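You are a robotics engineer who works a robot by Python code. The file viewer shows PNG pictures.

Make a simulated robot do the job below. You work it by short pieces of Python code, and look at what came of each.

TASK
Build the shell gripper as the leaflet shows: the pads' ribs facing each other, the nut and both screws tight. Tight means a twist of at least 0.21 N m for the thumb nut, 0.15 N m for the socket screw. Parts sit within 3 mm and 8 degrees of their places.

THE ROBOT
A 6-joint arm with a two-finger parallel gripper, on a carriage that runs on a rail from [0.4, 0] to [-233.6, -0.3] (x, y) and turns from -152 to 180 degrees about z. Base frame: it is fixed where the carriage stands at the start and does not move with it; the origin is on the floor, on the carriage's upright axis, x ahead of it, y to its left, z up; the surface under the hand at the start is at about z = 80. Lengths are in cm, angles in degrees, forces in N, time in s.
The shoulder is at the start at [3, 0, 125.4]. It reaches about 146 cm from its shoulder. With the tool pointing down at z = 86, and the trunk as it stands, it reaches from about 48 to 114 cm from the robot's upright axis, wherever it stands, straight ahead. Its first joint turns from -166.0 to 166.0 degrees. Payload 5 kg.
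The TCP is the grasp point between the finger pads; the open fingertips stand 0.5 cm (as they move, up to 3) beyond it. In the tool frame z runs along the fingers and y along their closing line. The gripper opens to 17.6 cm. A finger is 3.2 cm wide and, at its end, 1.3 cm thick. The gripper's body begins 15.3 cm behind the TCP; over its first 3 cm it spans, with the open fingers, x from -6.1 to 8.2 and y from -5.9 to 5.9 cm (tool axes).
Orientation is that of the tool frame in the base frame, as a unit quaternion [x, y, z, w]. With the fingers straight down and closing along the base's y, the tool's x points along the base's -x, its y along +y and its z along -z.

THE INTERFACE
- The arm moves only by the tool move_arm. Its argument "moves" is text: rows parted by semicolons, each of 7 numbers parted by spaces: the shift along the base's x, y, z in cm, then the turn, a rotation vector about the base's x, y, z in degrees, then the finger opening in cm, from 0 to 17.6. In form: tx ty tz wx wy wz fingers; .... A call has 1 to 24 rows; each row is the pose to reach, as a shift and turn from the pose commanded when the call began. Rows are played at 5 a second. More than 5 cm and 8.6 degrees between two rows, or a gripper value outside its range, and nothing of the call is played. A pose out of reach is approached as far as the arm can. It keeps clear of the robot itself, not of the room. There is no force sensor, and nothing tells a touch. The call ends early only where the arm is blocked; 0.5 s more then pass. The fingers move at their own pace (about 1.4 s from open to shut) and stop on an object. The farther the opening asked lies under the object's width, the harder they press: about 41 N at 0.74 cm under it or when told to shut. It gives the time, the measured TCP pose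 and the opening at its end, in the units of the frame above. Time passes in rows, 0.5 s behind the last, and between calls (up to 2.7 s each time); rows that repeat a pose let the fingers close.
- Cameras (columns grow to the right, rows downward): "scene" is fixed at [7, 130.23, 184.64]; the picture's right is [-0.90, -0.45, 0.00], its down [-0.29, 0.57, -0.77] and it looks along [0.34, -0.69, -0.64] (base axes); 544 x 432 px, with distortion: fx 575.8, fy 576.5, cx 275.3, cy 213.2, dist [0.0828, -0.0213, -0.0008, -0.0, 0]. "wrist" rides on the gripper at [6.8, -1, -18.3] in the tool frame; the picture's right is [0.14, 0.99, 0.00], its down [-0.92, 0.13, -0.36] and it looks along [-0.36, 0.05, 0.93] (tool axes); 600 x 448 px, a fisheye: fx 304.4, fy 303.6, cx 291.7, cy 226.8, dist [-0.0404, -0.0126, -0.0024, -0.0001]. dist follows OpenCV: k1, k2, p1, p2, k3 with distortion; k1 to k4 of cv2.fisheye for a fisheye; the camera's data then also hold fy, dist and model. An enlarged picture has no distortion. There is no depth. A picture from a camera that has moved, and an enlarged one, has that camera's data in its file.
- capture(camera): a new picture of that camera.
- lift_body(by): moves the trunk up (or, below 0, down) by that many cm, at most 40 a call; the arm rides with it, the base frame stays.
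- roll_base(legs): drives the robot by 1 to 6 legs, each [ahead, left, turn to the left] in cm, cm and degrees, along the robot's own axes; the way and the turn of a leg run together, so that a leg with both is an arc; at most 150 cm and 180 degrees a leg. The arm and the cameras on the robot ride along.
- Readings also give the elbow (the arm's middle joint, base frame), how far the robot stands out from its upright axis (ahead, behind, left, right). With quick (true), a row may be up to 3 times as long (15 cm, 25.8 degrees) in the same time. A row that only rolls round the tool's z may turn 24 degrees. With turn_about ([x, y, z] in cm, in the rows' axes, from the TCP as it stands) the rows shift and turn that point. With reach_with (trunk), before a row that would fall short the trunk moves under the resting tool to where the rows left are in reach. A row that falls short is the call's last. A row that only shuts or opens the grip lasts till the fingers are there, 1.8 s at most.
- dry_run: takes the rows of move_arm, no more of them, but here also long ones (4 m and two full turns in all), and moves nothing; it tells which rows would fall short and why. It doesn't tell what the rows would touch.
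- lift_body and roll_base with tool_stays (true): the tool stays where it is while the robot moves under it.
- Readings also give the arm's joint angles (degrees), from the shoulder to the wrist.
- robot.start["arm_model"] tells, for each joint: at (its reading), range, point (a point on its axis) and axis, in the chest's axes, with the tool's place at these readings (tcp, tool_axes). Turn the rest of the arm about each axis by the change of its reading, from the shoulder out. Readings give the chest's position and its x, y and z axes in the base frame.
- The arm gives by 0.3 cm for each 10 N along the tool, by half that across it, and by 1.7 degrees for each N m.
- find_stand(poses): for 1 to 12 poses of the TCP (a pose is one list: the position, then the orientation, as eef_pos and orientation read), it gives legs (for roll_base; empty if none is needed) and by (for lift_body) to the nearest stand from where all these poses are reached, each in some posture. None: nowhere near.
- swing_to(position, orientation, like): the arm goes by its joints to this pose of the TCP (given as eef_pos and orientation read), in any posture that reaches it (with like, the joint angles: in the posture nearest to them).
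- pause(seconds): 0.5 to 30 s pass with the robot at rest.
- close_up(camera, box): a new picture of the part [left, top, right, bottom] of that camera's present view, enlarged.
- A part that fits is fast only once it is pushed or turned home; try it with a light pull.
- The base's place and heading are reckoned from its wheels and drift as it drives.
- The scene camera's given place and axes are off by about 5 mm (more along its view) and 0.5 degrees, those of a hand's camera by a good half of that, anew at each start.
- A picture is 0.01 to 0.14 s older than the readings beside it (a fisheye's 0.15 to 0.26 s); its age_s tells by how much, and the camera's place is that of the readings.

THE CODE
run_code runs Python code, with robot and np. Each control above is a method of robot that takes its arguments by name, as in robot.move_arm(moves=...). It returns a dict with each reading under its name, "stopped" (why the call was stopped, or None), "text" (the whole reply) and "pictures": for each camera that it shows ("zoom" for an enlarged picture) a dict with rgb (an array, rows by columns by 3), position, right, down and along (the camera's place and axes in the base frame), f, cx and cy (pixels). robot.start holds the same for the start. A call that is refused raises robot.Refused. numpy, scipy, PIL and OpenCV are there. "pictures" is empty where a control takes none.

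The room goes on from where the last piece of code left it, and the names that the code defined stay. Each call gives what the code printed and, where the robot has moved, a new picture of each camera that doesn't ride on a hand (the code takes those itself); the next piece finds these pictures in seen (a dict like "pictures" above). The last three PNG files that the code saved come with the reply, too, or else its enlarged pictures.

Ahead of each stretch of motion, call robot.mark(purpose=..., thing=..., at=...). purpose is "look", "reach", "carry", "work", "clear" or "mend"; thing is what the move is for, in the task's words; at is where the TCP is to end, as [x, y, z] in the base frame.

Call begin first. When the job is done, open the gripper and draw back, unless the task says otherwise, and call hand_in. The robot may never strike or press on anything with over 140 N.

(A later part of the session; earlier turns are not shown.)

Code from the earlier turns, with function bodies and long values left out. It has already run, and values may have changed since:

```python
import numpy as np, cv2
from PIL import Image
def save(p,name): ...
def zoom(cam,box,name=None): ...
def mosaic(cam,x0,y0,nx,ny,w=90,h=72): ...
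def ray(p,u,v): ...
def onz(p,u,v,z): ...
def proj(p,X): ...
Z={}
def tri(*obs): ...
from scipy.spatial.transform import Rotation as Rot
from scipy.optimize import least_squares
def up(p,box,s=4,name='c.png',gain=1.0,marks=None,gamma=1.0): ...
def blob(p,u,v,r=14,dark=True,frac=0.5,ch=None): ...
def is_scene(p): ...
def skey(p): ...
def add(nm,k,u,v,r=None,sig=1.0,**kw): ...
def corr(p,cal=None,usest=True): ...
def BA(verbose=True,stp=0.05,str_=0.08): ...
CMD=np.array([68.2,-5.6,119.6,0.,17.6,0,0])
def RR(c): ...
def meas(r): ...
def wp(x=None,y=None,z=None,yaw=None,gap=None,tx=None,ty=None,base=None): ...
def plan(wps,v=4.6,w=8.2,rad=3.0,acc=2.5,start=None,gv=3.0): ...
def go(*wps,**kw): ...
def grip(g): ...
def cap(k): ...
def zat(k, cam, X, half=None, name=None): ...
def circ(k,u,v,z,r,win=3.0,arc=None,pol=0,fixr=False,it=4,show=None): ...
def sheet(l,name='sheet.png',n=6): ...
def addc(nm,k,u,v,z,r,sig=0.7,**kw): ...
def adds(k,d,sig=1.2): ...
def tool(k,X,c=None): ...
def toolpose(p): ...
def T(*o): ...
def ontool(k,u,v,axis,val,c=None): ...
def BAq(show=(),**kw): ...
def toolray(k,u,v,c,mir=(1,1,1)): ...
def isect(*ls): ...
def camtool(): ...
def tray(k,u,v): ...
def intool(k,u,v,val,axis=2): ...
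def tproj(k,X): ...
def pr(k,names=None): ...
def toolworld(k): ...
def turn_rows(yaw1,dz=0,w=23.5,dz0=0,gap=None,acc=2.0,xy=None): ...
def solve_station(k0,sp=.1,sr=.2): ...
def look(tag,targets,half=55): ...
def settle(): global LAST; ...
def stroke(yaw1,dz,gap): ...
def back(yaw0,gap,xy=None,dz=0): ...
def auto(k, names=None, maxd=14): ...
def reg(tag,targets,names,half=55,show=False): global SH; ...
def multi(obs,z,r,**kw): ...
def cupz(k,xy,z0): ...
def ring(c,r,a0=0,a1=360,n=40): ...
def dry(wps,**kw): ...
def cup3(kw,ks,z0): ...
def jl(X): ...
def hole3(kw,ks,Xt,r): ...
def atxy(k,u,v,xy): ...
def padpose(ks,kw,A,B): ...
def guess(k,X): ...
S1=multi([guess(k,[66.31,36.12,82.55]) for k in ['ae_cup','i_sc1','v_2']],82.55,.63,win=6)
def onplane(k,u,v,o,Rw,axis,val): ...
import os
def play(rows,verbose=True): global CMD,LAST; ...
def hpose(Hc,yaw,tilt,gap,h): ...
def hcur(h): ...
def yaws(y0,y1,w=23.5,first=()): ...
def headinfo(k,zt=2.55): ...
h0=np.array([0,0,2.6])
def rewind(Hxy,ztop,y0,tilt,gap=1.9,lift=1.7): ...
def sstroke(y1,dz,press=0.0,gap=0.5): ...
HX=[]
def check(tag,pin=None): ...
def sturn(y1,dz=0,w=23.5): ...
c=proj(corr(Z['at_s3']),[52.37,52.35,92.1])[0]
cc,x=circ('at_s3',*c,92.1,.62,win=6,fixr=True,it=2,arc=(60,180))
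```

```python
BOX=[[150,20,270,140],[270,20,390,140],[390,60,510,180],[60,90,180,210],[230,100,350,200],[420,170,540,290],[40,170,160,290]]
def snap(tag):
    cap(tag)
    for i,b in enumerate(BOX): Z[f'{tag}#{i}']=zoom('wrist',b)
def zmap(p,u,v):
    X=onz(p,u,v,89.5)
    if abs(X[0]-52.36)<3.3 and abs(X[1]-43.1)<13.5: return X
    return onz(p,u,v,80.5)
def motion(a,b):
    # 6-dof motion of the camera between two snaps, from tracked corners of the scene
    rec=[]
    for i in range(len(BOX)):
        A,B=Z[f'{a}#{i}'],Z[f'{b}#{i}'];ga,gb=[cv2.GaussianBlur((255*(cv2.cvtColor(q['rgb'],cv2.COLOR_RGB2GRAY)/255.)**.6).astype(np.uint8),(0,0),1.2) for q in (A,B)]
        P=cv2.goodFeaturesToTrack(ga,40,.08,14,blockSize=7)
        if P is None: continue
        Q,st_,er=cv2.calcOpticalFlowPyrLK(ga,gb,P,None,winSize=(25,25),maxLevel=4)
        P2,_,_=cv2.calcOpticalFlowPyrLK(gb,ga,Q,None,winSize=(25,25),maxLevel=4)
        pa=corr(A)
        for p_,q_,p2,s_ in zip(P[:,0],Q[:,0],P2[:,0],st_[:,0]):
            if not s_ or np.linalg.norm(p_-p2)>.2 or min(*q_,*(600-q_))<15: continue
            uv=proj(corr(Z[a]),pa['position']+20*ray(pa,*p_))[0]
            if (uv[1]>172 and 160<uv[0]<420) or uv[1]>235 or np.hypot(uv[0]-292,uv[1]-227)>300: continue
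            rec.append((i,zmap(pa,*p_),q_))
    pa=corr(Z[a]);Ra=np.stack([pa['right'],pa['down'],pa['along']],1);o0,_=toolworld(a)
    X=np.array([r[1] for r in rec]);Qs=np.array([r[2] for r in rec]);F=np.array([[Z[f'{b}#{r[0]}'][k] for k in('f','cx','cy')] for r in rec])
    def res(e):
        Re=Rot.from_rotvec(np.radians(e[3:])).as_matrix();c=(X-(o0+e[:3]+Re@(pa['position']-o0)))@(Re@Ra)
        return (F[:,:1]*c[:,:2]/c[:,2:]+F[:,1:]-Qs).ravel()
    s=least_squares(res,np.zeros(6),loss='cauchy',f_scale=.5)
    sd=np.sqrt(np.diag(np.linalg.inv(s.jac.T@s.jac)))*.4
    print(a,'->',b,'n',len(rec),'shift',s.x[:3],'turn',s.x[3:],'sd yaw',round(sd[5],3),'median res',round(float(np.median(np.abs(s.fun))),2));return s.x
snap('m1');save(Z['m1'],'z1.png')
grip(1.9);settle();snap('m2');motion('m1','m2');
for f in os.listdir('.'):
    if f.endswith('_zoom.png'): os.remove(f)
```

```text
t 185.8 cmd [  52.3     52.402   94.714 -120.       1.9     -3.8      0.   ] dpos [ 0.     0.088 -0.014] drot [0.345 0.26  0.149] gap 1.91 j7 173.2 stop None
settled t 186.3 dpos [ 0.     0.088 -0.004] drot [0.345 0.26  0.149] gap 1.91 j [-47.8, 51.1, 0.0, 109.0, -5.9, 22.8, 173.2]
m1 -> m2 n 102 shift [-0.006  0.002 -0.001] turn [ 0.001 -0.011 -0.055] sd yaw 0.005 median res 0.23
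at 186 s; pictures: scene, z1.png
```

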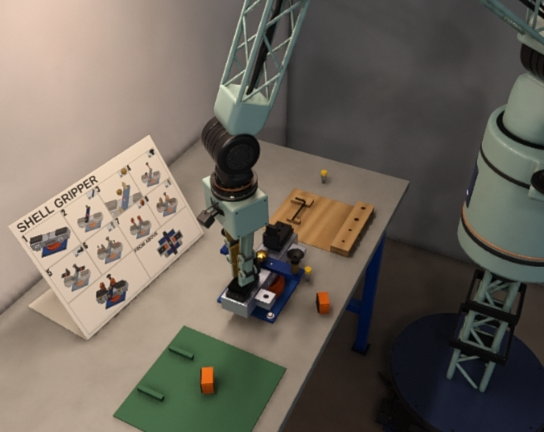

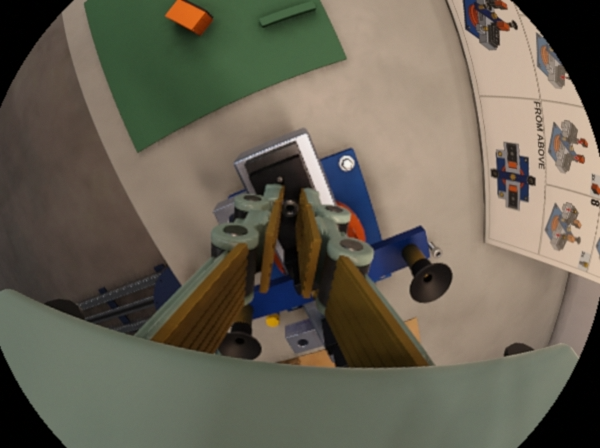

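```python
def clean():
    for f in os.listdir('.'):
        if f.endswith('_zoom.png'): os.remove(f)
HB2=np.array([52.31,52.26])
Hs=hcur(h0);rows=[]
ys=[-116,-108,-100,-92,-84,-77,-73,-72.4,-71.8,-71.2,-70.6]
for i,y in enumerate(ys):
    a=min(1,(i+1)/5);rows.append(hpose([*(Hs[:2]+(HB2-Hs[:2])*a),Hs[2]+(91.92-Hs[2])*a],y,-3.8*(1-a),1.9,h0))
play(rows);snap('f1');settle();snap('f2');motion('f1','f2');check('au0');zat('au_s','scene',[52.36,52.35,92.5],half=18,name='z3.png')
sheet(HX[-1:],'z1.png')
```

```text
t 188.8 cmd [ 52.31  52.26  94.52 -70.6    1.9   -0.     0.  ] dpos [0.03 0.1  0.01] drot [-0.066 -0.094 -0.022] gap 1.91 j7 117.5 stop None
settled t 189.3 dpos [0.01 0.08 0.05] drot [-0.16  -0.027 -0.022] gap 1.91 j [-46.7, 50.6, 0.0, 111.4, -0.2, 18.0, 117.5]
f1 -> f2 n 99 shift [ 0.009 -0.01  -0.016] turn [ 0.048 -0.002  0.569] sd yaw 0.004 median res 0.16
head px [304.662 335.996] r 0.612 in tool [-0.097  0.     2.55 ]
at 189 s; pictures: scene, z3.png, z1.png
```

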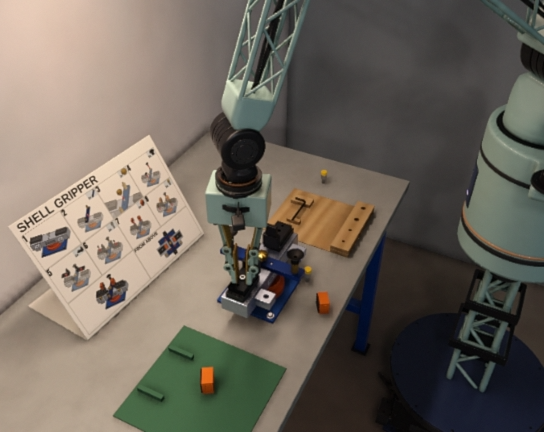

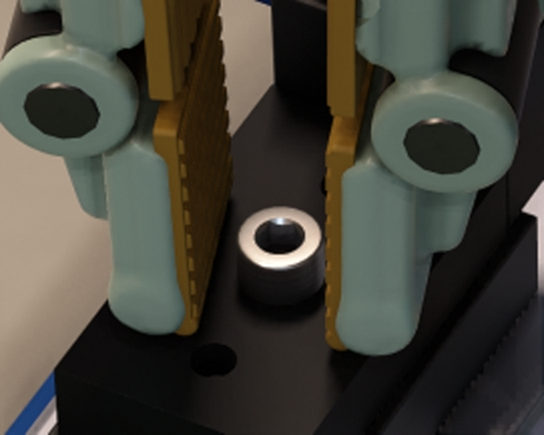

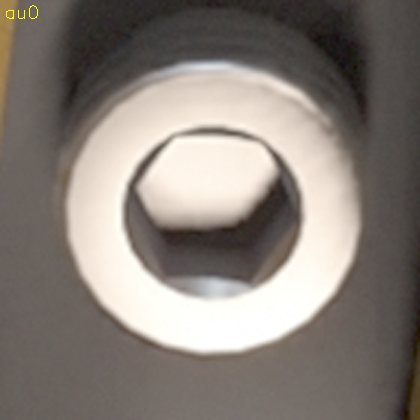

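```python
def snug(dirn=-1):
    y0=CMD[3];hh=np.array([-.06,0,2.55]);Hs=hcur(hh)
    ys=y0+dirn*np.cumsum([3,7,7,4,.6,.6,.6,.6])
    play([wp(gap=.5)]+[hpose(Hs,y,0,.5,hh) for y in ys])
snug();snap('g1');settle();snap('g2');check('au1')
robot.mark(purpose='clear',thing='first socket screw',at=[52.3,53,100])
grip(2.6);snap('g3');motion('g1','g2');motion('g2','g3');check('au2');zat('au_s2','scene',[52.36,52.35,92.5],half=18)
sheet(HX[-3:],'z1.png');Image.fromarray(np.hstack([up(Z[k],[220,180,340,320],4,None,gamma=.6) for k in ['at_s3','au_s','au_s2']])).save('z2.png')
```

```text
t 191.8 cmd [ 52.334  52.263  94.52  -94.      0.5     0.      0.   ] dpos [-0.004  0.037 -0.06 ] drot [0.    0.    0.112] gap 1.16 j7 140.5 stop None
settled t 192.3 dpos [-0.004  0.037 -0.06 ] drot [0.    0.    0.028] gap 1.16 j [-46.7, 50.6, 0.0, 111.4, 0.1, 18.1, 140.6]
head px [314.466 327.314] r 0.631 in tool [-0.06   0.044  2.55 ]
t 192.9 cmd [ 52.334  52.263  94.52  -94.      2.6     0.      0.   ] dpos [ 0.046  0.007 -0.09 ] drot [0.    0.    0.028] gap 2.57 j7 140.7 stop None
g1 -> g2 n 58 shift [-0.002  0.006  0.01 ] turn [-0.017 -0.011 -0.707] sd yaw 0.006 median res 0.17
g2 -> g3 n 71 shift [-0.    -0.011 -0.047] turn [-0.014  0.044 -0.054] sd yaw 0.005 median res 0.14
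head px [299.544 327.921] r 0.637 in tool [-0.073  0.008  2.55 ]
at 193 s; pictures: scene, z1.png, z2.png
```

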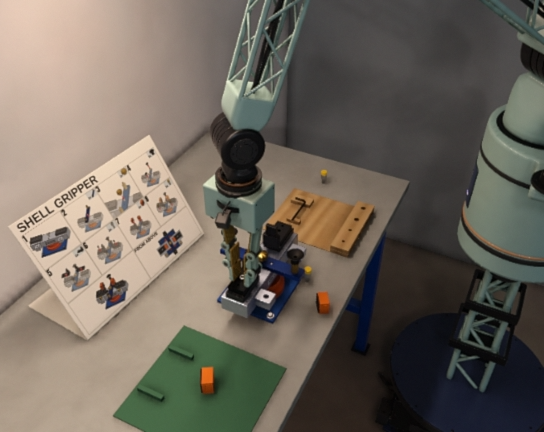

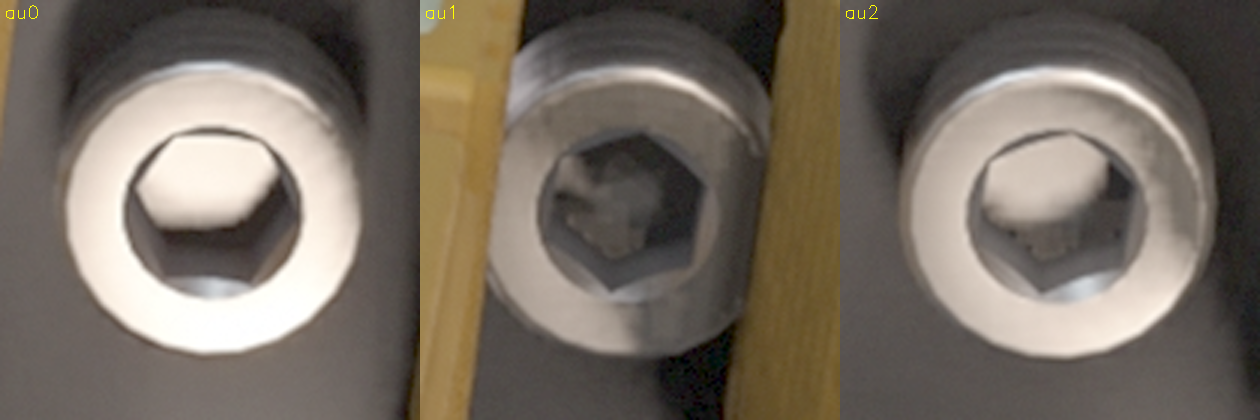

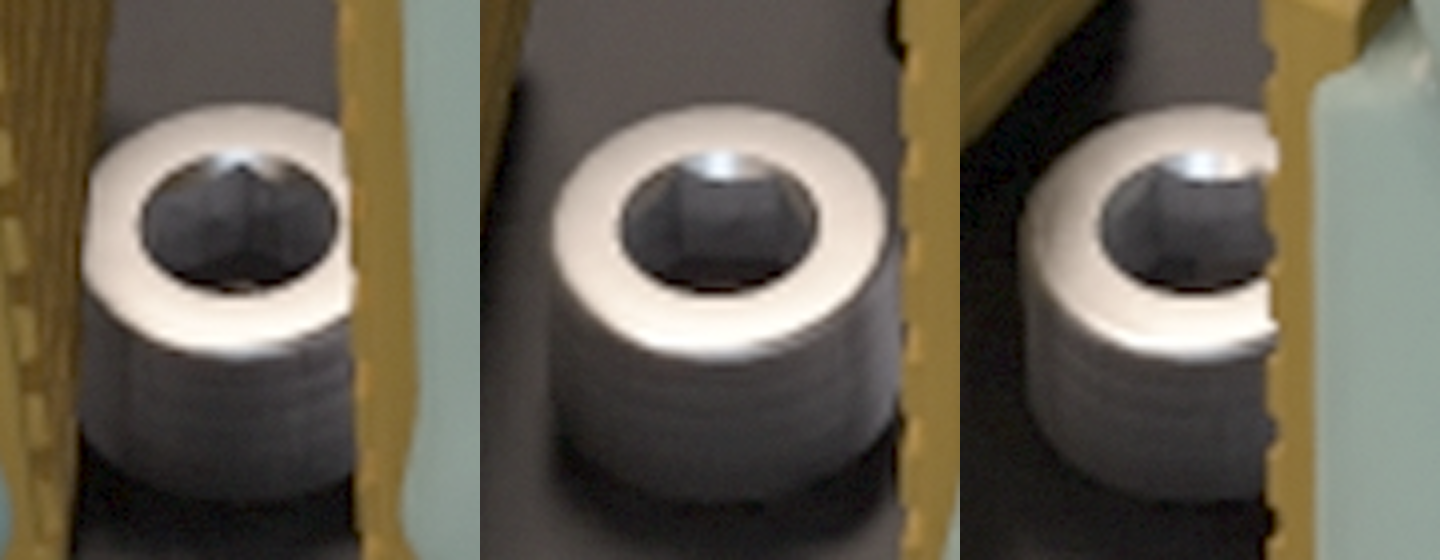

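```python
robot.mark(purpose='work',thing='first socket screw: final snug',at=[52.33,52.26,94.5])
hh=np.array([-.06,0,2.55]);Hs=hcur(hh)
play([wp(gap=.5)]+[hpose(Hs,y,0,.5,hh) for y in -94-np.cumsum([2,4,3,.6,.6,.6,.6])]);snap('h1');settle();snap('h2');check('au3');motion('h1','h2')
robot.mark(purpose='clear',thing='first socket screw',at=[52.3,53,100])
grip(2.6);snap('h3');motion('h2','h3');check('au4');sheet(HX[-3:],'z1.png');clean()
```

```text
t 195.3 cmd [  52.346   52.261   94.52  -105.4      0.5      0.       0.   ] dpos [0.094 0.009 0.01 ] drot [ 0.208 -0.274  0.446] gap 1.21 j7 151.6 stop None
settled t 195.8 dpos [0.094 0.019 0.01 ] drot [-0.022 -0.161  0.286] gap 1.21 j [-46.7, 50.6, 0.0, 111.5, -0.1, 17.8, 151.8]
head px [298.75  328.138] r 0.639 in tool [-0.077 -0.001  2.55 ]
h1 -> h2 n 70 shift [ 0.     0.004 -0.024] turn [-0.074  0.038 -0.874] sd yaw 0.006 median res 0.16
t 196.4 cmd [  52.346   52.261   94.52  -105.4      2.6      0.       0.   ] dpos [-0.026 -0.081 -0.08 ] drot [-0.022 -0.161 -0.127] gap 2.61 j7 152.3 stop None
h2 -> h3 n 76 shift [0.015 0.013 0.038] turn [ 0.038 -0.049 -0.416] sd yaw 0.006 median res 0.1
head px [304.254 328.026] r 0.635 in tool [-0.078 -0.012  2.55 ]
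at 196 s; pictures: scene, z1.png
```

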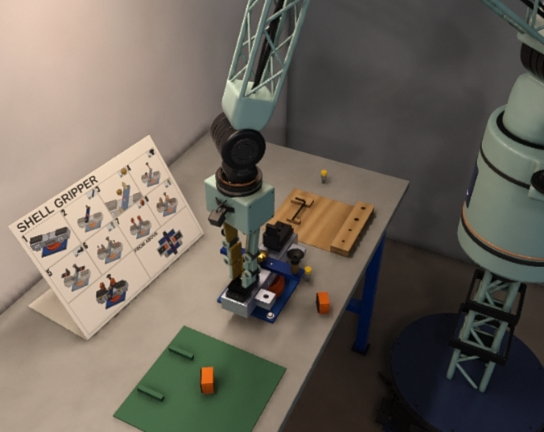

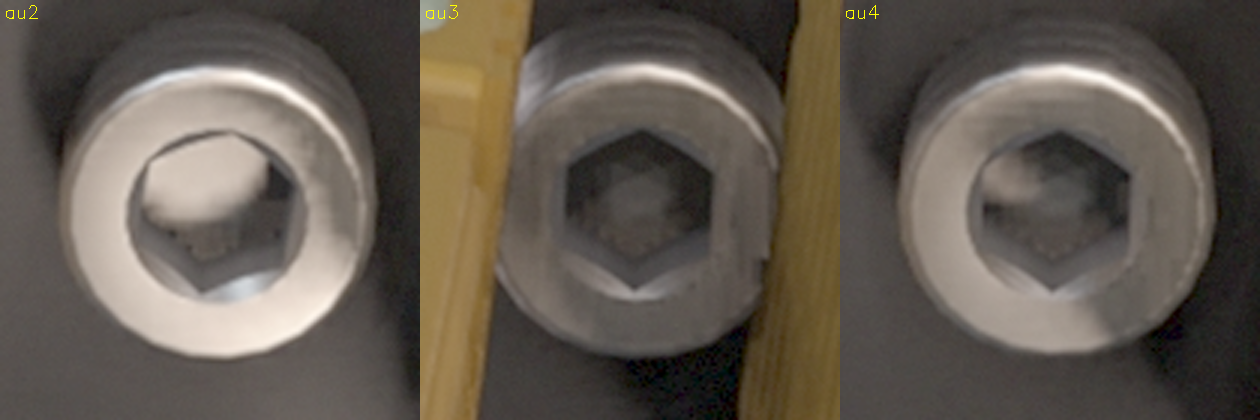

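```python
def topview(k,X,r=1.0,s=200,gamma=.6):
    g=np.linspace(-r,r,int(2*r*s));xx,yy=np.meshgrid(g,-g)
    uv=proj(corr(Z[k]),np.stack([X[0]+xx.ravel(),X[1]+yy.ravel(),X[2]+0*xx.ravel()],1)).astype(np.float32)
    im=cv2.remap(Z[k]['rgb'],uv[:,0].reshape(xx.shape),uv[:,1].reshape(xx.shape),cv2.INTER_CUBIC)
    return np.clip(255*(im/255.)**gamma,0,255).astype(np.uint8)
sheet([topview(k,S1) for k in ['ae_cup','i_sc1','al_sc1']],'z1.png')
```

```text
at 196 s; pictures: z1.png
```

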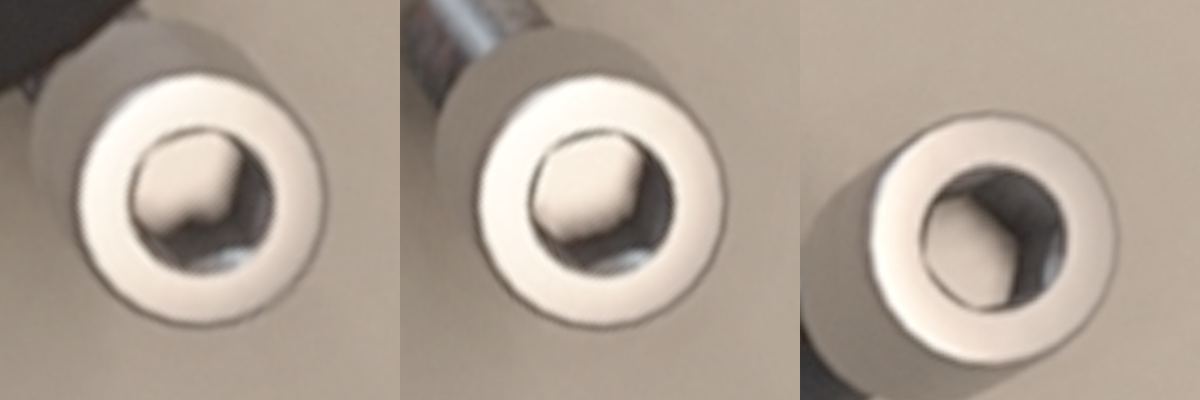

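```python
robot.mark(purpose='reach',thing='second socket screw',at=[66.27,36.16,85.07])
go(wp(z=101,yaw=-85),wp(66.24,36.1,100,50),wp(66.24,36.1,85.07,80),rad=[2.5,4]);settle()
save(cap('av'),'z1.png')
zat('av_sc','wrist',S1,half=50,name='z2.png');SH=[];cc=headinfo('av_sc',2.5)
```

```text
t 199.5 cmd [ 59.787  43.606 100.464 -12.7     2.6     0.      0.   ] dpos [ 0.053  0.134 -0.004] drot [0.    0.    0.184] gap 2.61 j7 49.8 stop None
t 202.5 cmd [66.24 36.1  85.07 80.    2.6   0.    0.  ] dpos [-0.02  0.06 -0.09] drot [0.    0.    0.183] gap 2.61 j7 -50.4 stop None
settled t 203.0 dpos [-0.01  0.07 -0.06] drot [-0.014 -0.161  0.022] gap 2.61 j [-29.7, 58.9, 0.0, 108.2, 0.0, 12.9, -50.3]
head px [311.144 298.567] r 0.614 in tool [0.015 0.067 2.5  ]
at 203 s; pictures: scene, z1.png, z2.png
```

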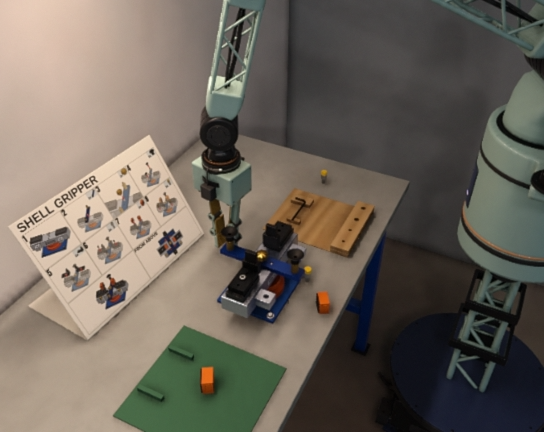

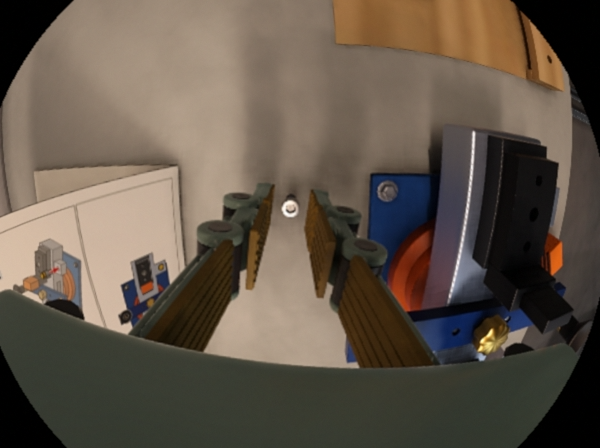

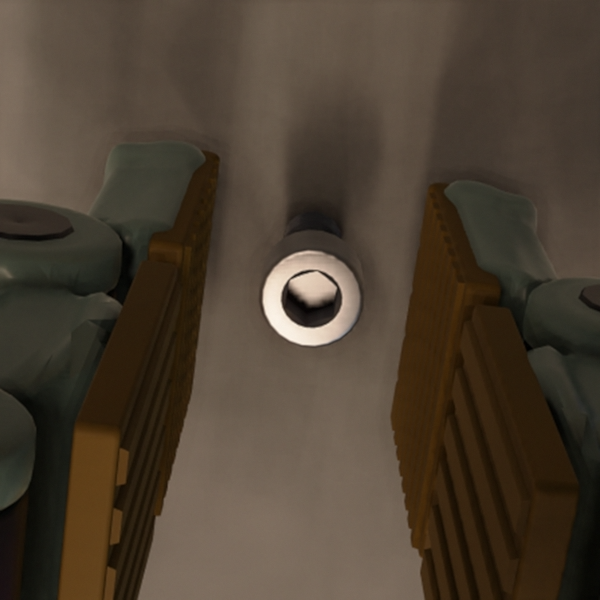

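```python
grip(0.5)
robot.mark(purpose='carry',thing='second socket screw into the jaw',at=[52.35,33.9,95.1])
go(wp(z=99.5,yaw=115),wp(52.3,33.8,100,175),wp(52.3,33.8,97.1,180),rad=[4,2]);settle()
zat('aw_sc','wrist',CMD[:3]+[0,0,-3.5],half=50);zat('aw_s','scene',[52.36,33.9,93],half=36,name='z3.png')
look('aw',[[47,34.6,87.8],[52.35,43,89.3],[47,51.6,87.8]]);
SH=[];auto('aw_0',['portA']);auto('aw_1',['pinP','pinM']);auto('aw_2',['portB']);o,Rw=solve_station('aw')
cc=headinfo('aw_sc',2.45);e=intool('aw_sc',*cc,2.45)
m1=np.vstack([tproj('aw_sc',ring(e,.63,n=17)),tproj('aw_sc',ring(e+[0,0,.8],.65,-90,90,9)),tproj('aw_sc',ring(e+[0,0,2.72],.39,-90,90,9))])
m2=proj(corr(Z['aw_sc']),ring([52.37,33.91,91.27],.43,-90,90,9))
Image.fromarray(np.hstack([up(Z['aw_sc'],[220,170,380,380],4,None,gamma=.5,marks=m) for m in (m1,m2)])).save('z1.png');print('head',o+Rw@e,'tip',o+Rw@(e+[0,0,2.78]))
```

```text
t 203.8 cmd [66.24 36.1  85.07 80.    0.5   0.    0.  ] dpos [-0.03  0.11 -0.13] drot [-0.014 -0.161  0.022] gap 1.16 j7 -50.3 stop None
t 207.2 cmd [ 52.3  33.8  97.1 180.    0.5   0.    0. ] dpos [-0.16  0.01 -0.19] drot [-0.344  0.115  0.115] gap 1.16 j7 -144.3 stop None
settled t 207.7 dpos [-0.15  0.03 -0.15] drot [-0.229  0.115 -0.115] gap 1.16 j [-34.5, 44.8, 0.0, 127.4, -1.1, 8.0, -144.3]
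aw_0 1601 {'holeA': (378.9, 54.0), 'portA': (303.3, 302.4), 'cA2': (591.4, 207.4), 'cA3': (127.3, 150.0), 'pAi': (255.0, 51.4), 'pAo': (502.0, 84.0), 'qA1': (375.2, 386.1), 'qA2': (213.1, 367.0), 'cup2h': (497.3, 484.8), 'sc2': (183.1, 540.6)}
aw_1 1339 {'cA3': (580.8, 470.5), 'cA4': (598.2, 254.1), 'cB1': (31.8, 177.8), 'cB2': (48.2, 402.2), 'pinM': (327.3, 447.5), 'pinP': (328.9, 187.1), 'qB1': (34.5, 578.9), 'stud': (302.9, 339.4)}
aw_2 1046 {'holeB': (254.0, 124.2), 'portB': (354.9, 311.3), 'cB1': (414.2, 56.4), 'cB2': (427.1, 231.7), 'pBi': (316.1, 142.2), 'pBo': (139.8, 119.4), 'qB1': (416.3, 369.7), 'qB2': (303.7, 356.8)}
skip pinM aw_1 [49.693 43.195  0.21 ] [-3.513  2.515]
station [ 0.052 -0.048  0.052 -0.054 -0.055  0.07 ] {'portA': 0.2, 'pinP': 0.3, 'portB': 0.1}
tool [52.312 33.857 97.087] minus cmd [ 0.012  0.057 -0.013] [-0.318  0.117 -0.034]
head px [295.44  331.922] r 0.636 in tool [-0.008  0.024  2.45 ]
head [52.299 33.82  94.637] tip [52.293 33.805 91.857]
at 208 s; pictures: scene, z3.png, look.png, z1.png
```

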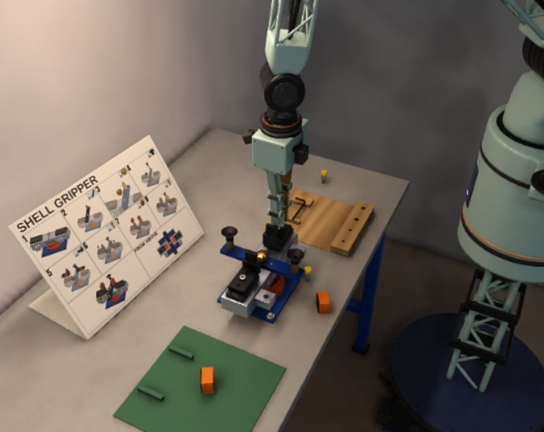

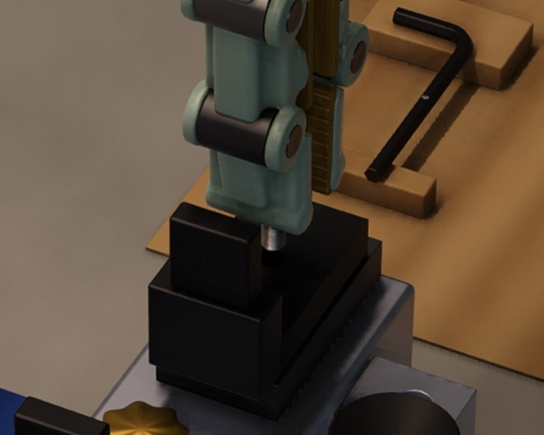

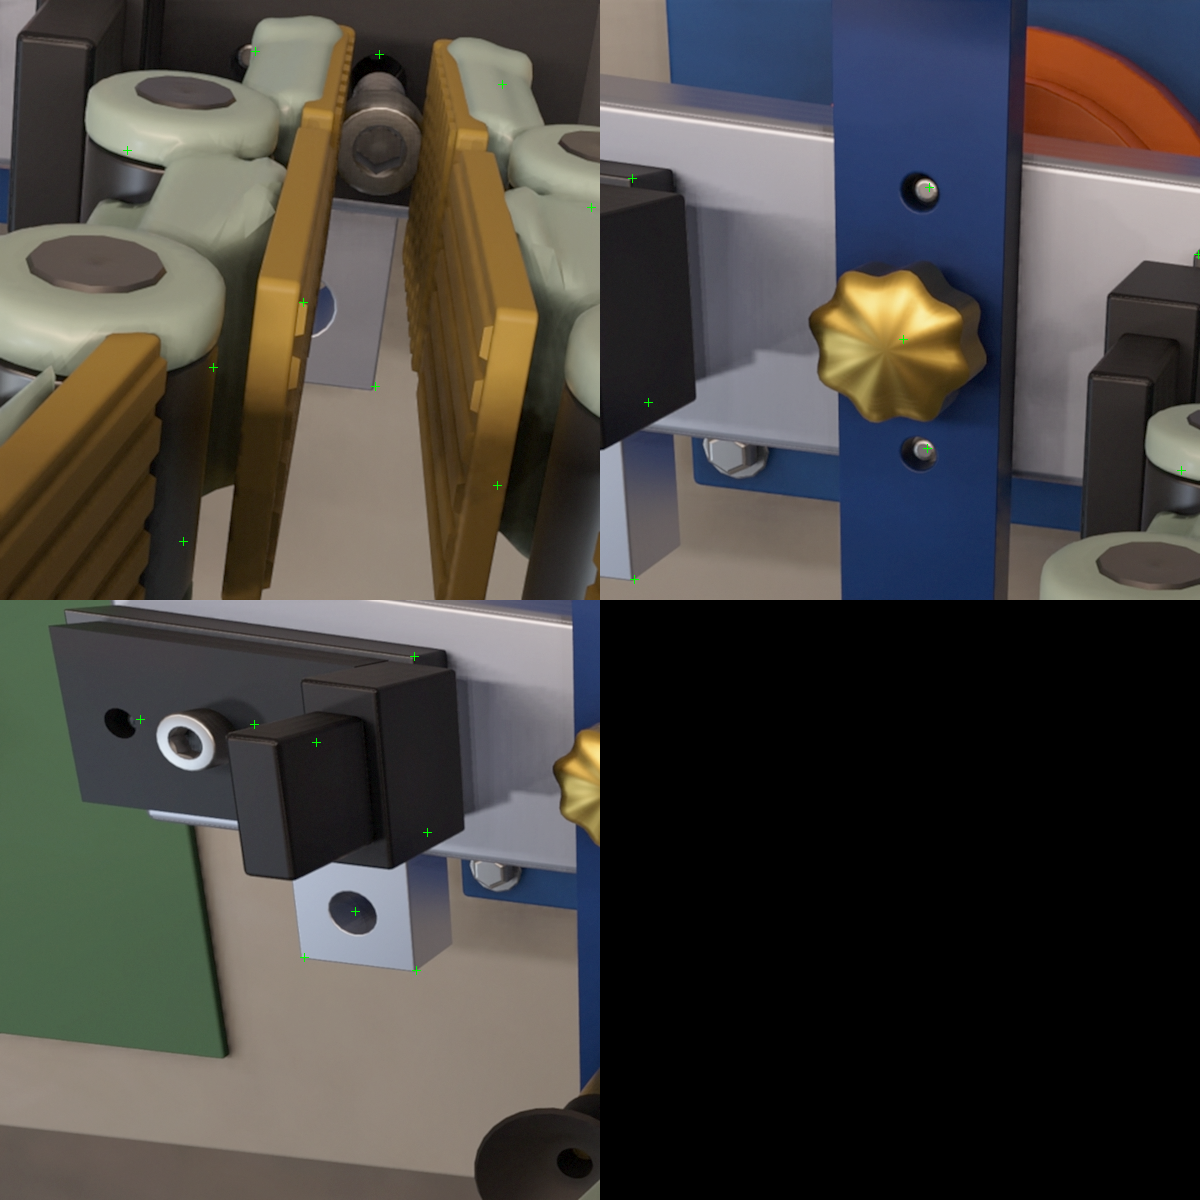

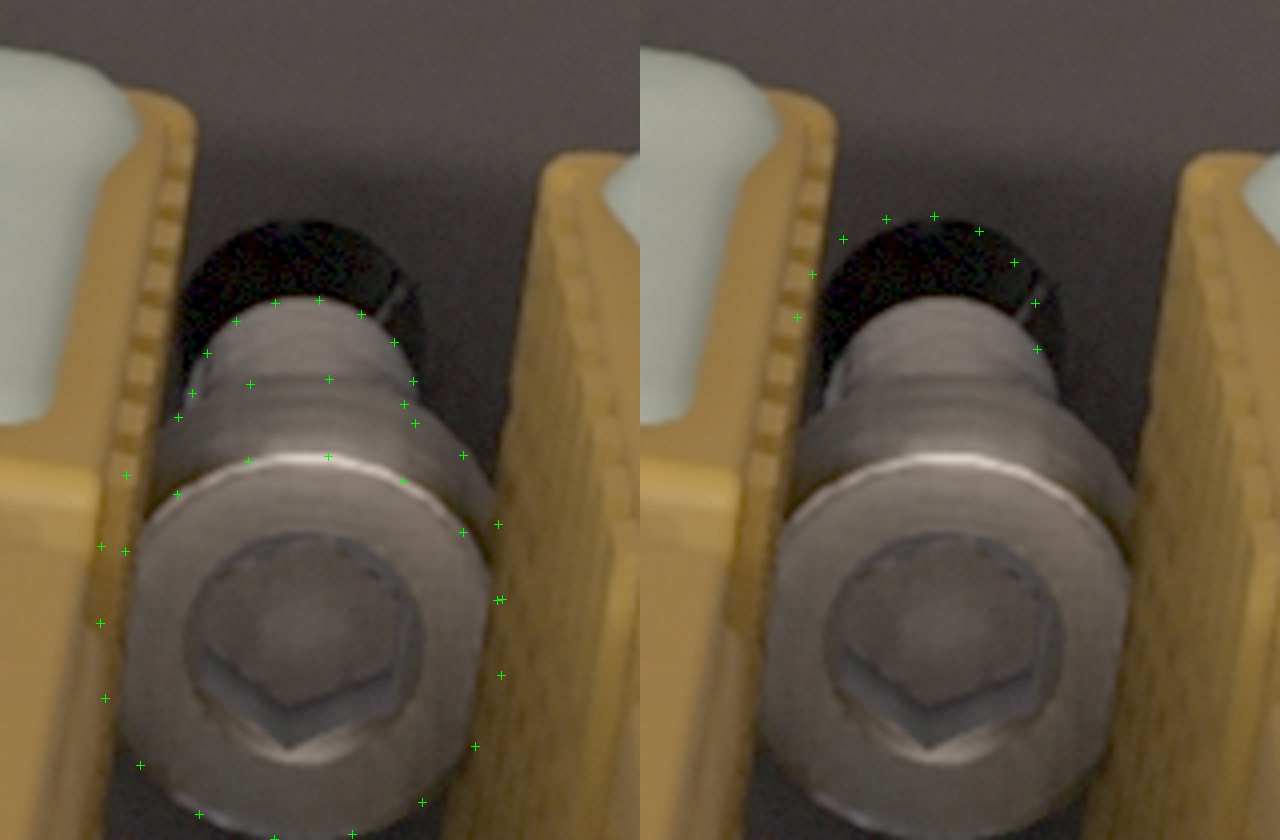

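```python
go(wp(52.35,33.83,96.85),wp(52.35,33.84,94.95),v=0.5,rad=.2);settle()
zat('ax_sc','wrist',CMD[:3]+[0,0,-3.5],half=50,name='z1.png');zat('ax_s','scene',[52.36,33.9,93],half=36,name='z3.png')
look('ax',[[47,34.6,87.8],[52.35,43,89.3],[47,51.6,87.8]]);os.remove('look.png')
adds('ax_0',{},1);SH=[];auto('ax_1',['pinP','pinM']);auto('ax_2',['portB']);auto('ax_0',['portA']);o,Rw=solve_station('ax')
cc=headinfo('ax_sc',2.45);e=intool('ax_sc',*cc,2.45);print('head',o+Rw@e)
```

```text
t 209.3 cmd [ 52.35  33.84  94.95 180.     0.5    0.     0.  ] dpos [-0.13  0.19 -0.05] drot [-0.229  0.229 -0.115] gap 1.16 j7 -144.6 stop None
settled t 209.8 dpos [-0.13  0.19 -0.05] drot [-0.344  0.229  0.   ] gap 1.16 j [-34.6, 46.8, 0.0, 127.0, -1.1, 6.6, -144.3]
ax_0 1593 {'holeA': (382.3, 40.8), 'portA': (302.1, 296.7), 'cA3': (113.9, 141.6), 'pAi': (249.5, 39.8), 'pAo': (513.8, 74.6), 'qA1': (378.0, 383.9), 'qA2': (206.8, 363.8), 'cup2h': (505.5, 473.8), 'sc2': (177.5, 532.6)}
ax_1 1317 {'cA3': (599.9, 477.4), 'cB1': (16.8, 170.3), 'cB2': (37.7, 405.4), 'pinM': (333.5, 452.0), 'pinP': (332.9, 180.0), 'qB1': (30.2, 584.8), 'stud': (304.4, 341.8)}
ax_2 1008 {'holeB': (240.6, 117.3), 'portB': (352.1, 305.8), 'cB1': (405.8, 47.7), 'cB2': (421.8, 227.7), 'pBi': (303.5, 136.8), 'pBo': (119.4, 113.0), 'qB1': (416.0, 365.1), 'qB2': (300.4, 351.8)}
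station [-0.056  0.02  -0.059  0.046  0.102 -0.014] {'pinP': 0.4, 'pinM': 0.4, 'portB': 0.2, 'portA': 0.3}
tool [52.386 33.957 94.99 ] minus cmd [0.036 0.117 0.04 ] [-0.241  0.333 -0.009]
head px [300.654 326.134] r 0.635 in tool [-0.016  0.015  2.45 ]
head [52.356 33.932 92.54 ]
at 210 s; pictures: scene, z1.png, z3.png
```

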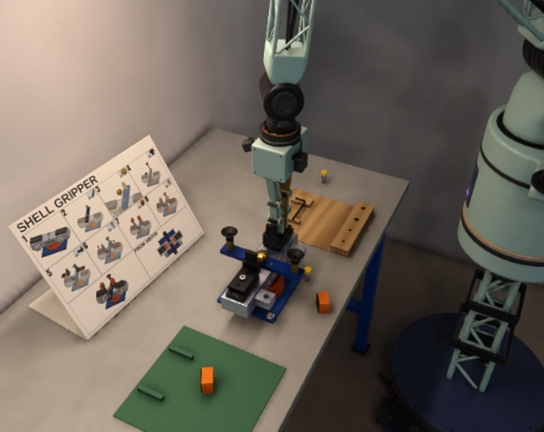

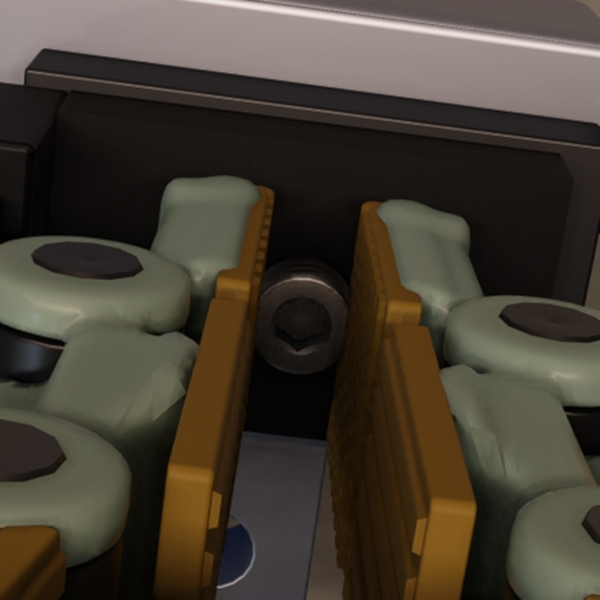

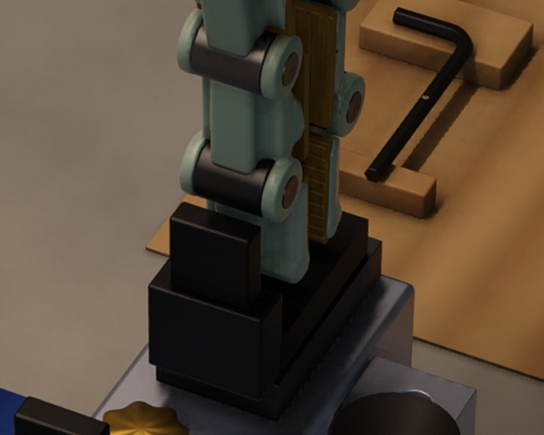

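```python
h=np.array([-.015,0.015,2.45]);H0=hcur(h);HA=np.array([52.335,33.81])
ys=yaws(180,-120,first=(4,8));rows=[]
for i,y in enumerate(ys):
    f=(180-y)/300;a=min(1,(i+1)/2)
    rows.append(hpose([*(H0[:2]+(HA-H0[:2])*a),H0[2]-0.08*a-0.1*f],y,3.0*a,0.5,h))
robot.mark(purpose='work',thing='second socket screw: turn it in',at=[52.35,33.75,94.7])
play(rows);settle();HX=[];check('ay0','pAo')
rewind(HA,92.48,180,3.7);settle();check('ay1')
zat('ay_sc','wrist',CMD[:3]+[0,0,-3.5],half=50,name='z2.png');sheet(HX,'z1.png');zat('ay_s','scene',[52.36,33.9,93],half=36,name='z3.png');
```

```text
t 214.1 cmd [  52.33    33.702   94.768 -120.       0.5      3.       0.   ] dpos [0.02  0.058 0.072] drot [ 0.074 -0.737 -0.117] gap 1.1 j7 109.9 stop None
settled t 214.6 dpos [0.03  0.058 0.072] drot [ 0.073 -0.739 -0.018] gap 1.1 j [-33.1, 46.7, 0.0, 128.8, 43.1, 3.3, 110.0]
head px [293.995 313.776] r 0.643 in tool [-0.045  0.011  2.55 ]
pin offset [-0.091 -0.142  0.   ] head 91.88446089803963
t 220.0 cmd [ 52.335  33.642  95.075 180.      1.9     3.7     0.   ] dpos [0.075 0.178 0.085] drot [-1.065  0.122 -0.225] gap 1.87 j7 -173.6 stop None
settled t 220.5 dpos [0.075 0.178 0.095] drot [-1.065  0.122 -0.225] gap 1.87 j [-33.1, 46.4, 0.0, 128.1, 27.0, 4.7, -173.6]
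head px [267.49  326.104] r 0.631 in tool [-0.126 -0.003  2.55 ]
at 221 s; pictures: scene, z2.png, z1.png, z3.png
```

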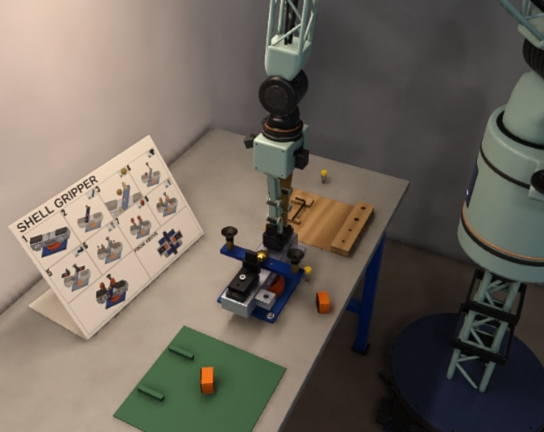

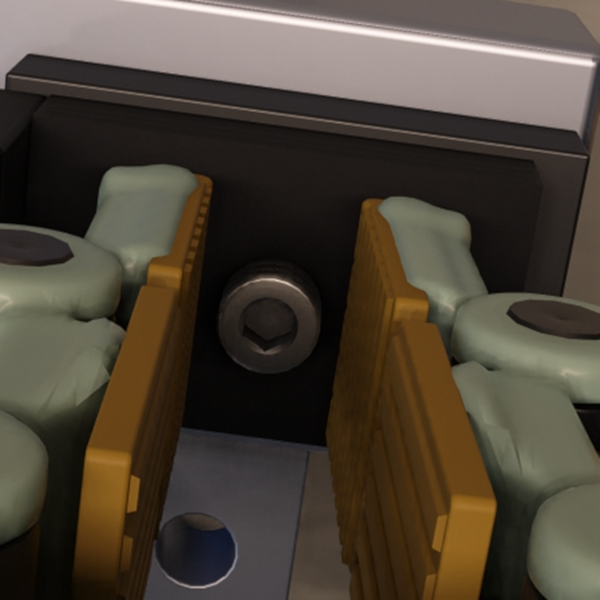

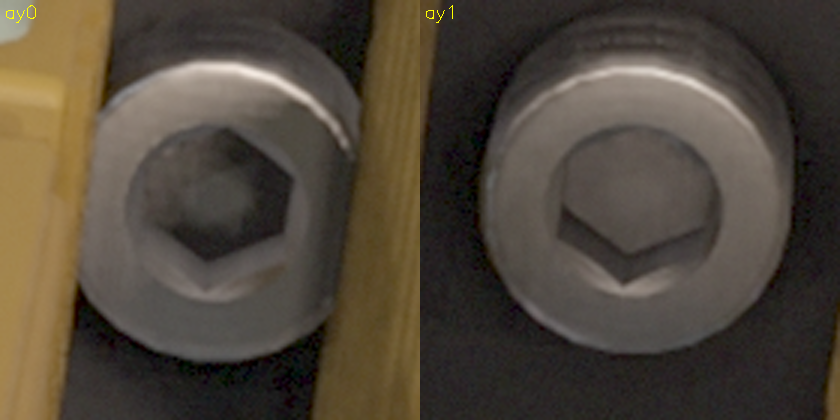

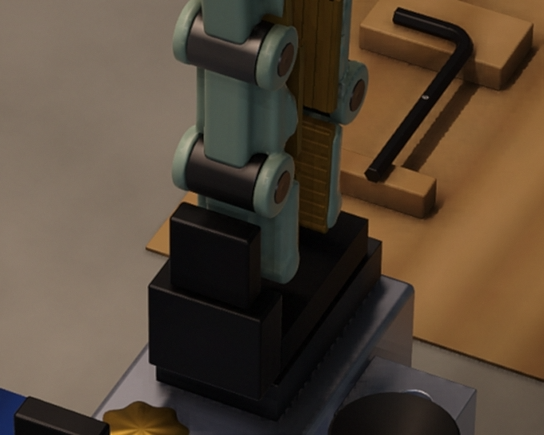

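```python
def sstroke(y1,dz,press=0.0,gap=0.5,hh=None,tail=0):
    hh=h0 if hh is None else hh
    Hs=hcur(hh);y0=CMD[3];t0=CMD[5];rows=[wp(gap=gap)]
    ys=yaws(y0,y1+0.6*tail)+[y1+0.6*(tail-1-i) for i in range(tail)]
    for i,y in enumerate(ys):
        rows.append(hpose([Hs[0],Hs[1],Hs[2]+dz*(y-y0)/(y1-y0)-press*min(1,(i+1)/2)],y,t0,gap,hh))
    return play(rows)
sstroke(-172,-0.12,press=.08,hh=np.array([-.11,0,2.6]));settle();check('ay2')
zat('ay_sc','wrist',CMD[:3]+[0,0,-3.5],half=50,name='z2.png');sheet(HX,'z1.png');zat('ay_s','scene',[52.36,33.9,93],half=36,name='z3.png');
```

```text
t 226.1 cmd [  52.334   33.657   94.876 -172.       0.5      3.7      0.   ] dpos [0.036 0.023 0.284] drot [ 0.228 -0.29  -0.32 ] gap 0.01 j7 152.8 stop None
settled t 226.6 dpos [0.036 0.033 0.284] drot [ 0.09   0.049 -0.424] gap 0.03 j [-32.5, 46.4, 0.0, 128.7, 49.2, 4.2, 155.9]
head px [276.799 326.17 ] r 0.621 in tool [-0.069 -0.126  2.55 ]
at 227 s; pictures: scene, z2.png, z1.png, z3.png
```

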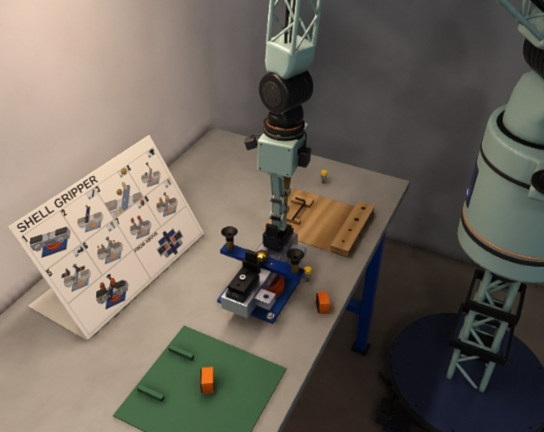

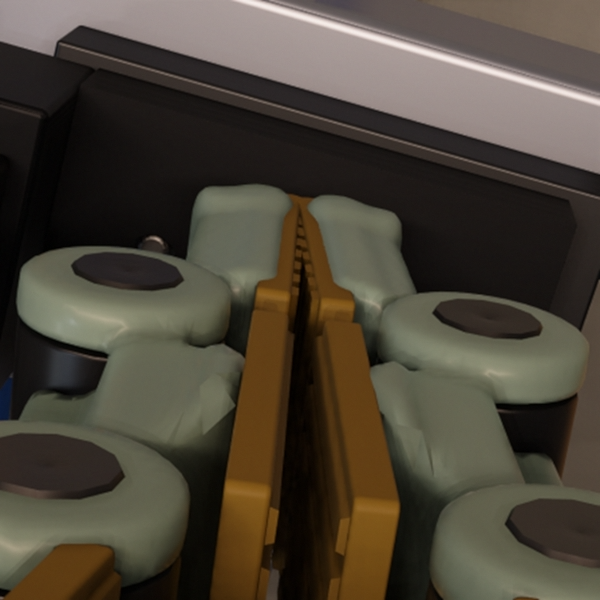

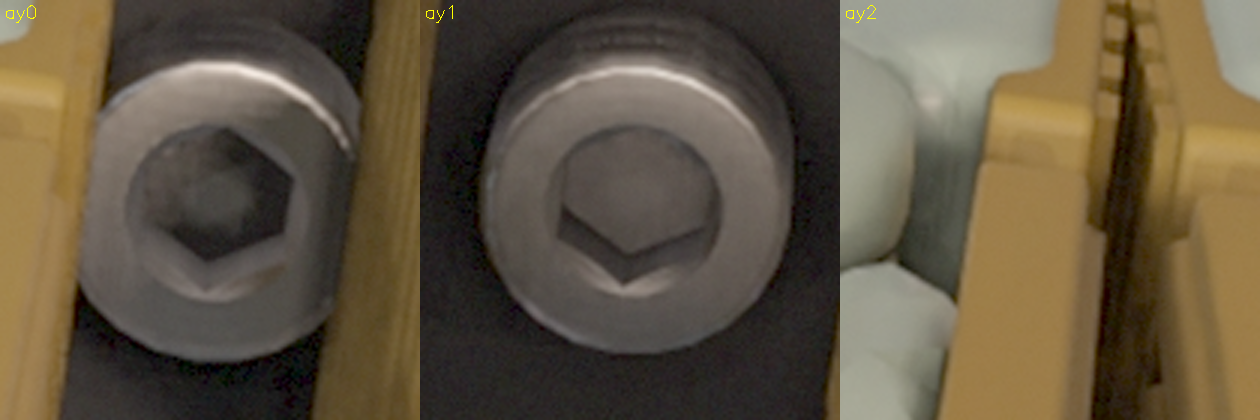

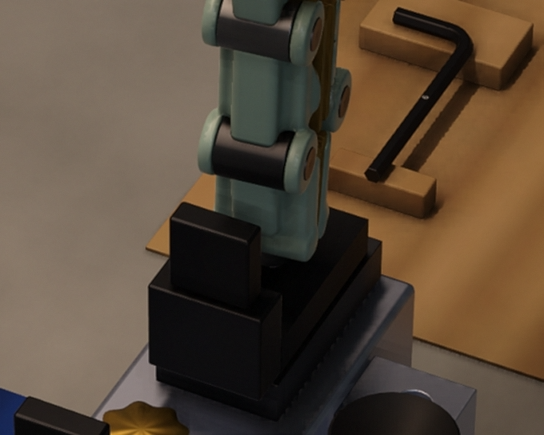

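```python
zat('az_s','scene',[52.36,33.9,92],half=15);up(Z['az_s'],[130,80,430,340],3,'z1.png',gamma=.45,marks=proj(corr(Z['az_s']),np.vstack([ring([52.37,33.9,91.27],.65,30,210,7),ring([52.37,33.9,92.3],.65,30,210,7)])))
look('az',[[47,34.6,87.8],[52.35,43,89.3],[47,51.6,87.8]]);os.remove('look.png')
SH=[];auto('az_1',['pinP','pinM']);auto('az_2',['portB']);auto('az_0',['portA']);o,Rw=solve_station('az');print('tips',o+Rw@[0,0,3.03]);save(Z['az'],'z2.png')
```

```text
az_0 1589 {'holeA': (413.4, 57.3), 'portA': (302.0, 301.0), 'cA3': (136.5, 117.4), 'pAi': (281.9, 35.7), 'pAo': (536.5, 108.8), 'qA1': (364.5, 399.0), 'qA2': (199.0, 353.4), 'cup2h': (484.2, 513.0), 'sc2': (151.5, 521.0)}
az_1 1314 {'cA3': (568.6, 519.4), 'cB1': (48.1, 135.3), 'cB2': (33.7, 367.1), 'pinM': (313.6, 456.1), 'pinP': (352.2, 189.8), 'qB1': (2.2, 543.6), 'stud': (299.3, 342.2)}
az_2 981 {'holeB': (282.9, 131.2), 'portB': (361.5, 327.3), 'cB1': (447.3, 88.0), 'cB2': (436.5, 261.1), 'pBi': (337.9, 157.6), 'pBo': (170.0, 109.8), 'qB1': (413.0, 392.9), 'qB2': (306.3, 363.7)}
skip portA az_0 [46.625 34.782  0.638] [-11.999   8.647]
station [ 0.015  0.076  0.011  0.128 -0.024 -0.036] {'pinP': 0.1, 'pinM': 0.2, 'portB': 0.0}
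tool [52.488 33.744 95.159] minus cmd [0.154 0.087 0.283] [ 0.174  0.048 -0.37 ]
tips [52.486 33.95  92.136]
at 227 s; pictures: z1.png, z2.png
```

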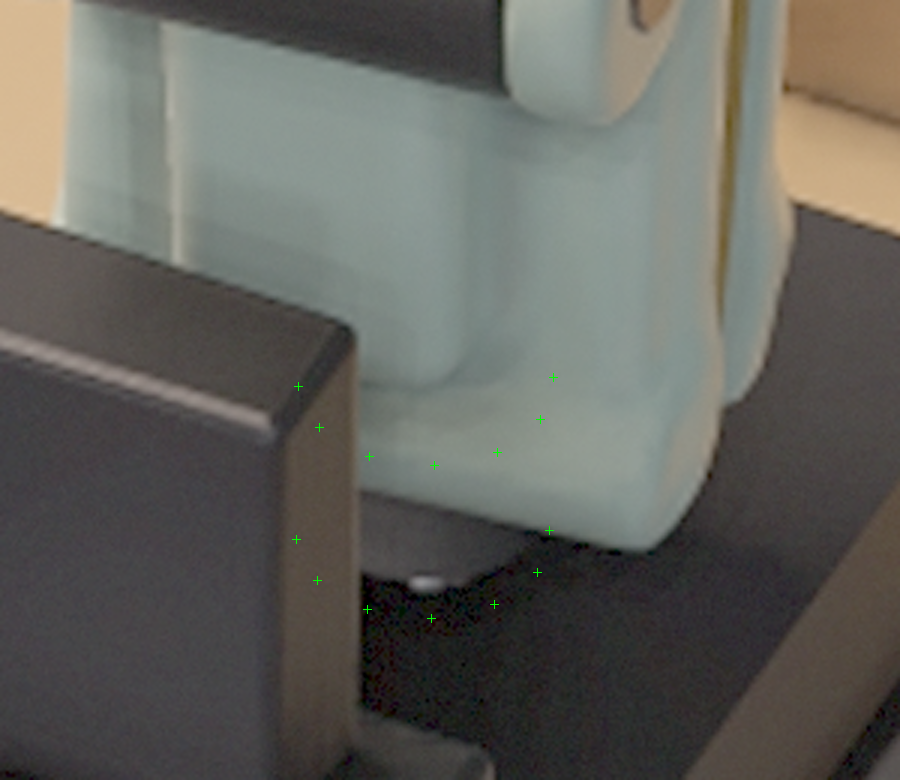

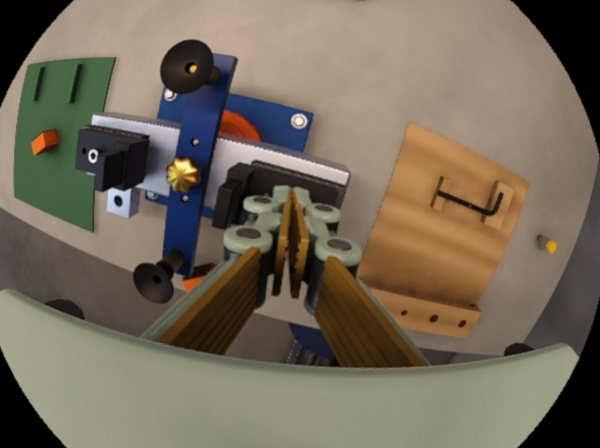

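```python
robot.mark(purpose='mend',thing='second socket screw: grip it anew',at=[52.28,33.65,94.75])
HA=np.array([52.26,33.82]);Hs=hcur(h0)
rows=[hpose([*Hs[:2],93.0],-172,3.7,.5,h0),hpose([*HA,93.6],-169,3.7,1.9,h0),hpose([*HA,93.9],-161,3.7,1.9,h0)]
rows+=[hpose([*HA,93.9],y,3.7,1.9,h0) for y in yaws(-161,120,first=(20,))]
play(rows);settle()
zat('ba_sc','wrist',[52.37,33.9,92.3],half=50,name='z2.png');zat('ba_s','scene',[52.36,33.9,92],half=15)
c=proj(corr(Z['ba_s']),[52.37,33.9,92.3])[0];cc,x=circ('ba_s',*c,92.3,.62,win=10,fixr=True,it=3,arc=(60,200));Hd=atxy('ba_s',*cc,(52.37,33.9));print('head',Hd)
Image.fromarray(np.hstack([topview('ba_sc',Hd),topview('ba_s',Hd)])).save('z1.png');save(Z['ba_s'],'z3.png')
SH=[];cc=headinfo('ba_sc',CMD[2]-Hd[2])
```

```text
t 231.0 cmd [ 52.26   33.652  96.495 120.      1.9     3.7     0.   ] dpos [-0.02   0.078 -0.095] drot [-0.103  0.029  0.355] gap 1.84 j7 -124.3 stop None
settled t 231.5 dpos [-0.04   0.068 -0.105] drot [0.011 0.236 0.105] gap 1.84 j [-32.6, 45.1, 0.0, 128.9, 36.8, 5.2, -124.1]
head [52.398 33.913 92.288]
head px [298.2   309.644] r 0.636 in tool [-0.003  0.059  4.207]
at 232 s; pictures: scene, z2.png, z1.png, z3.png
```

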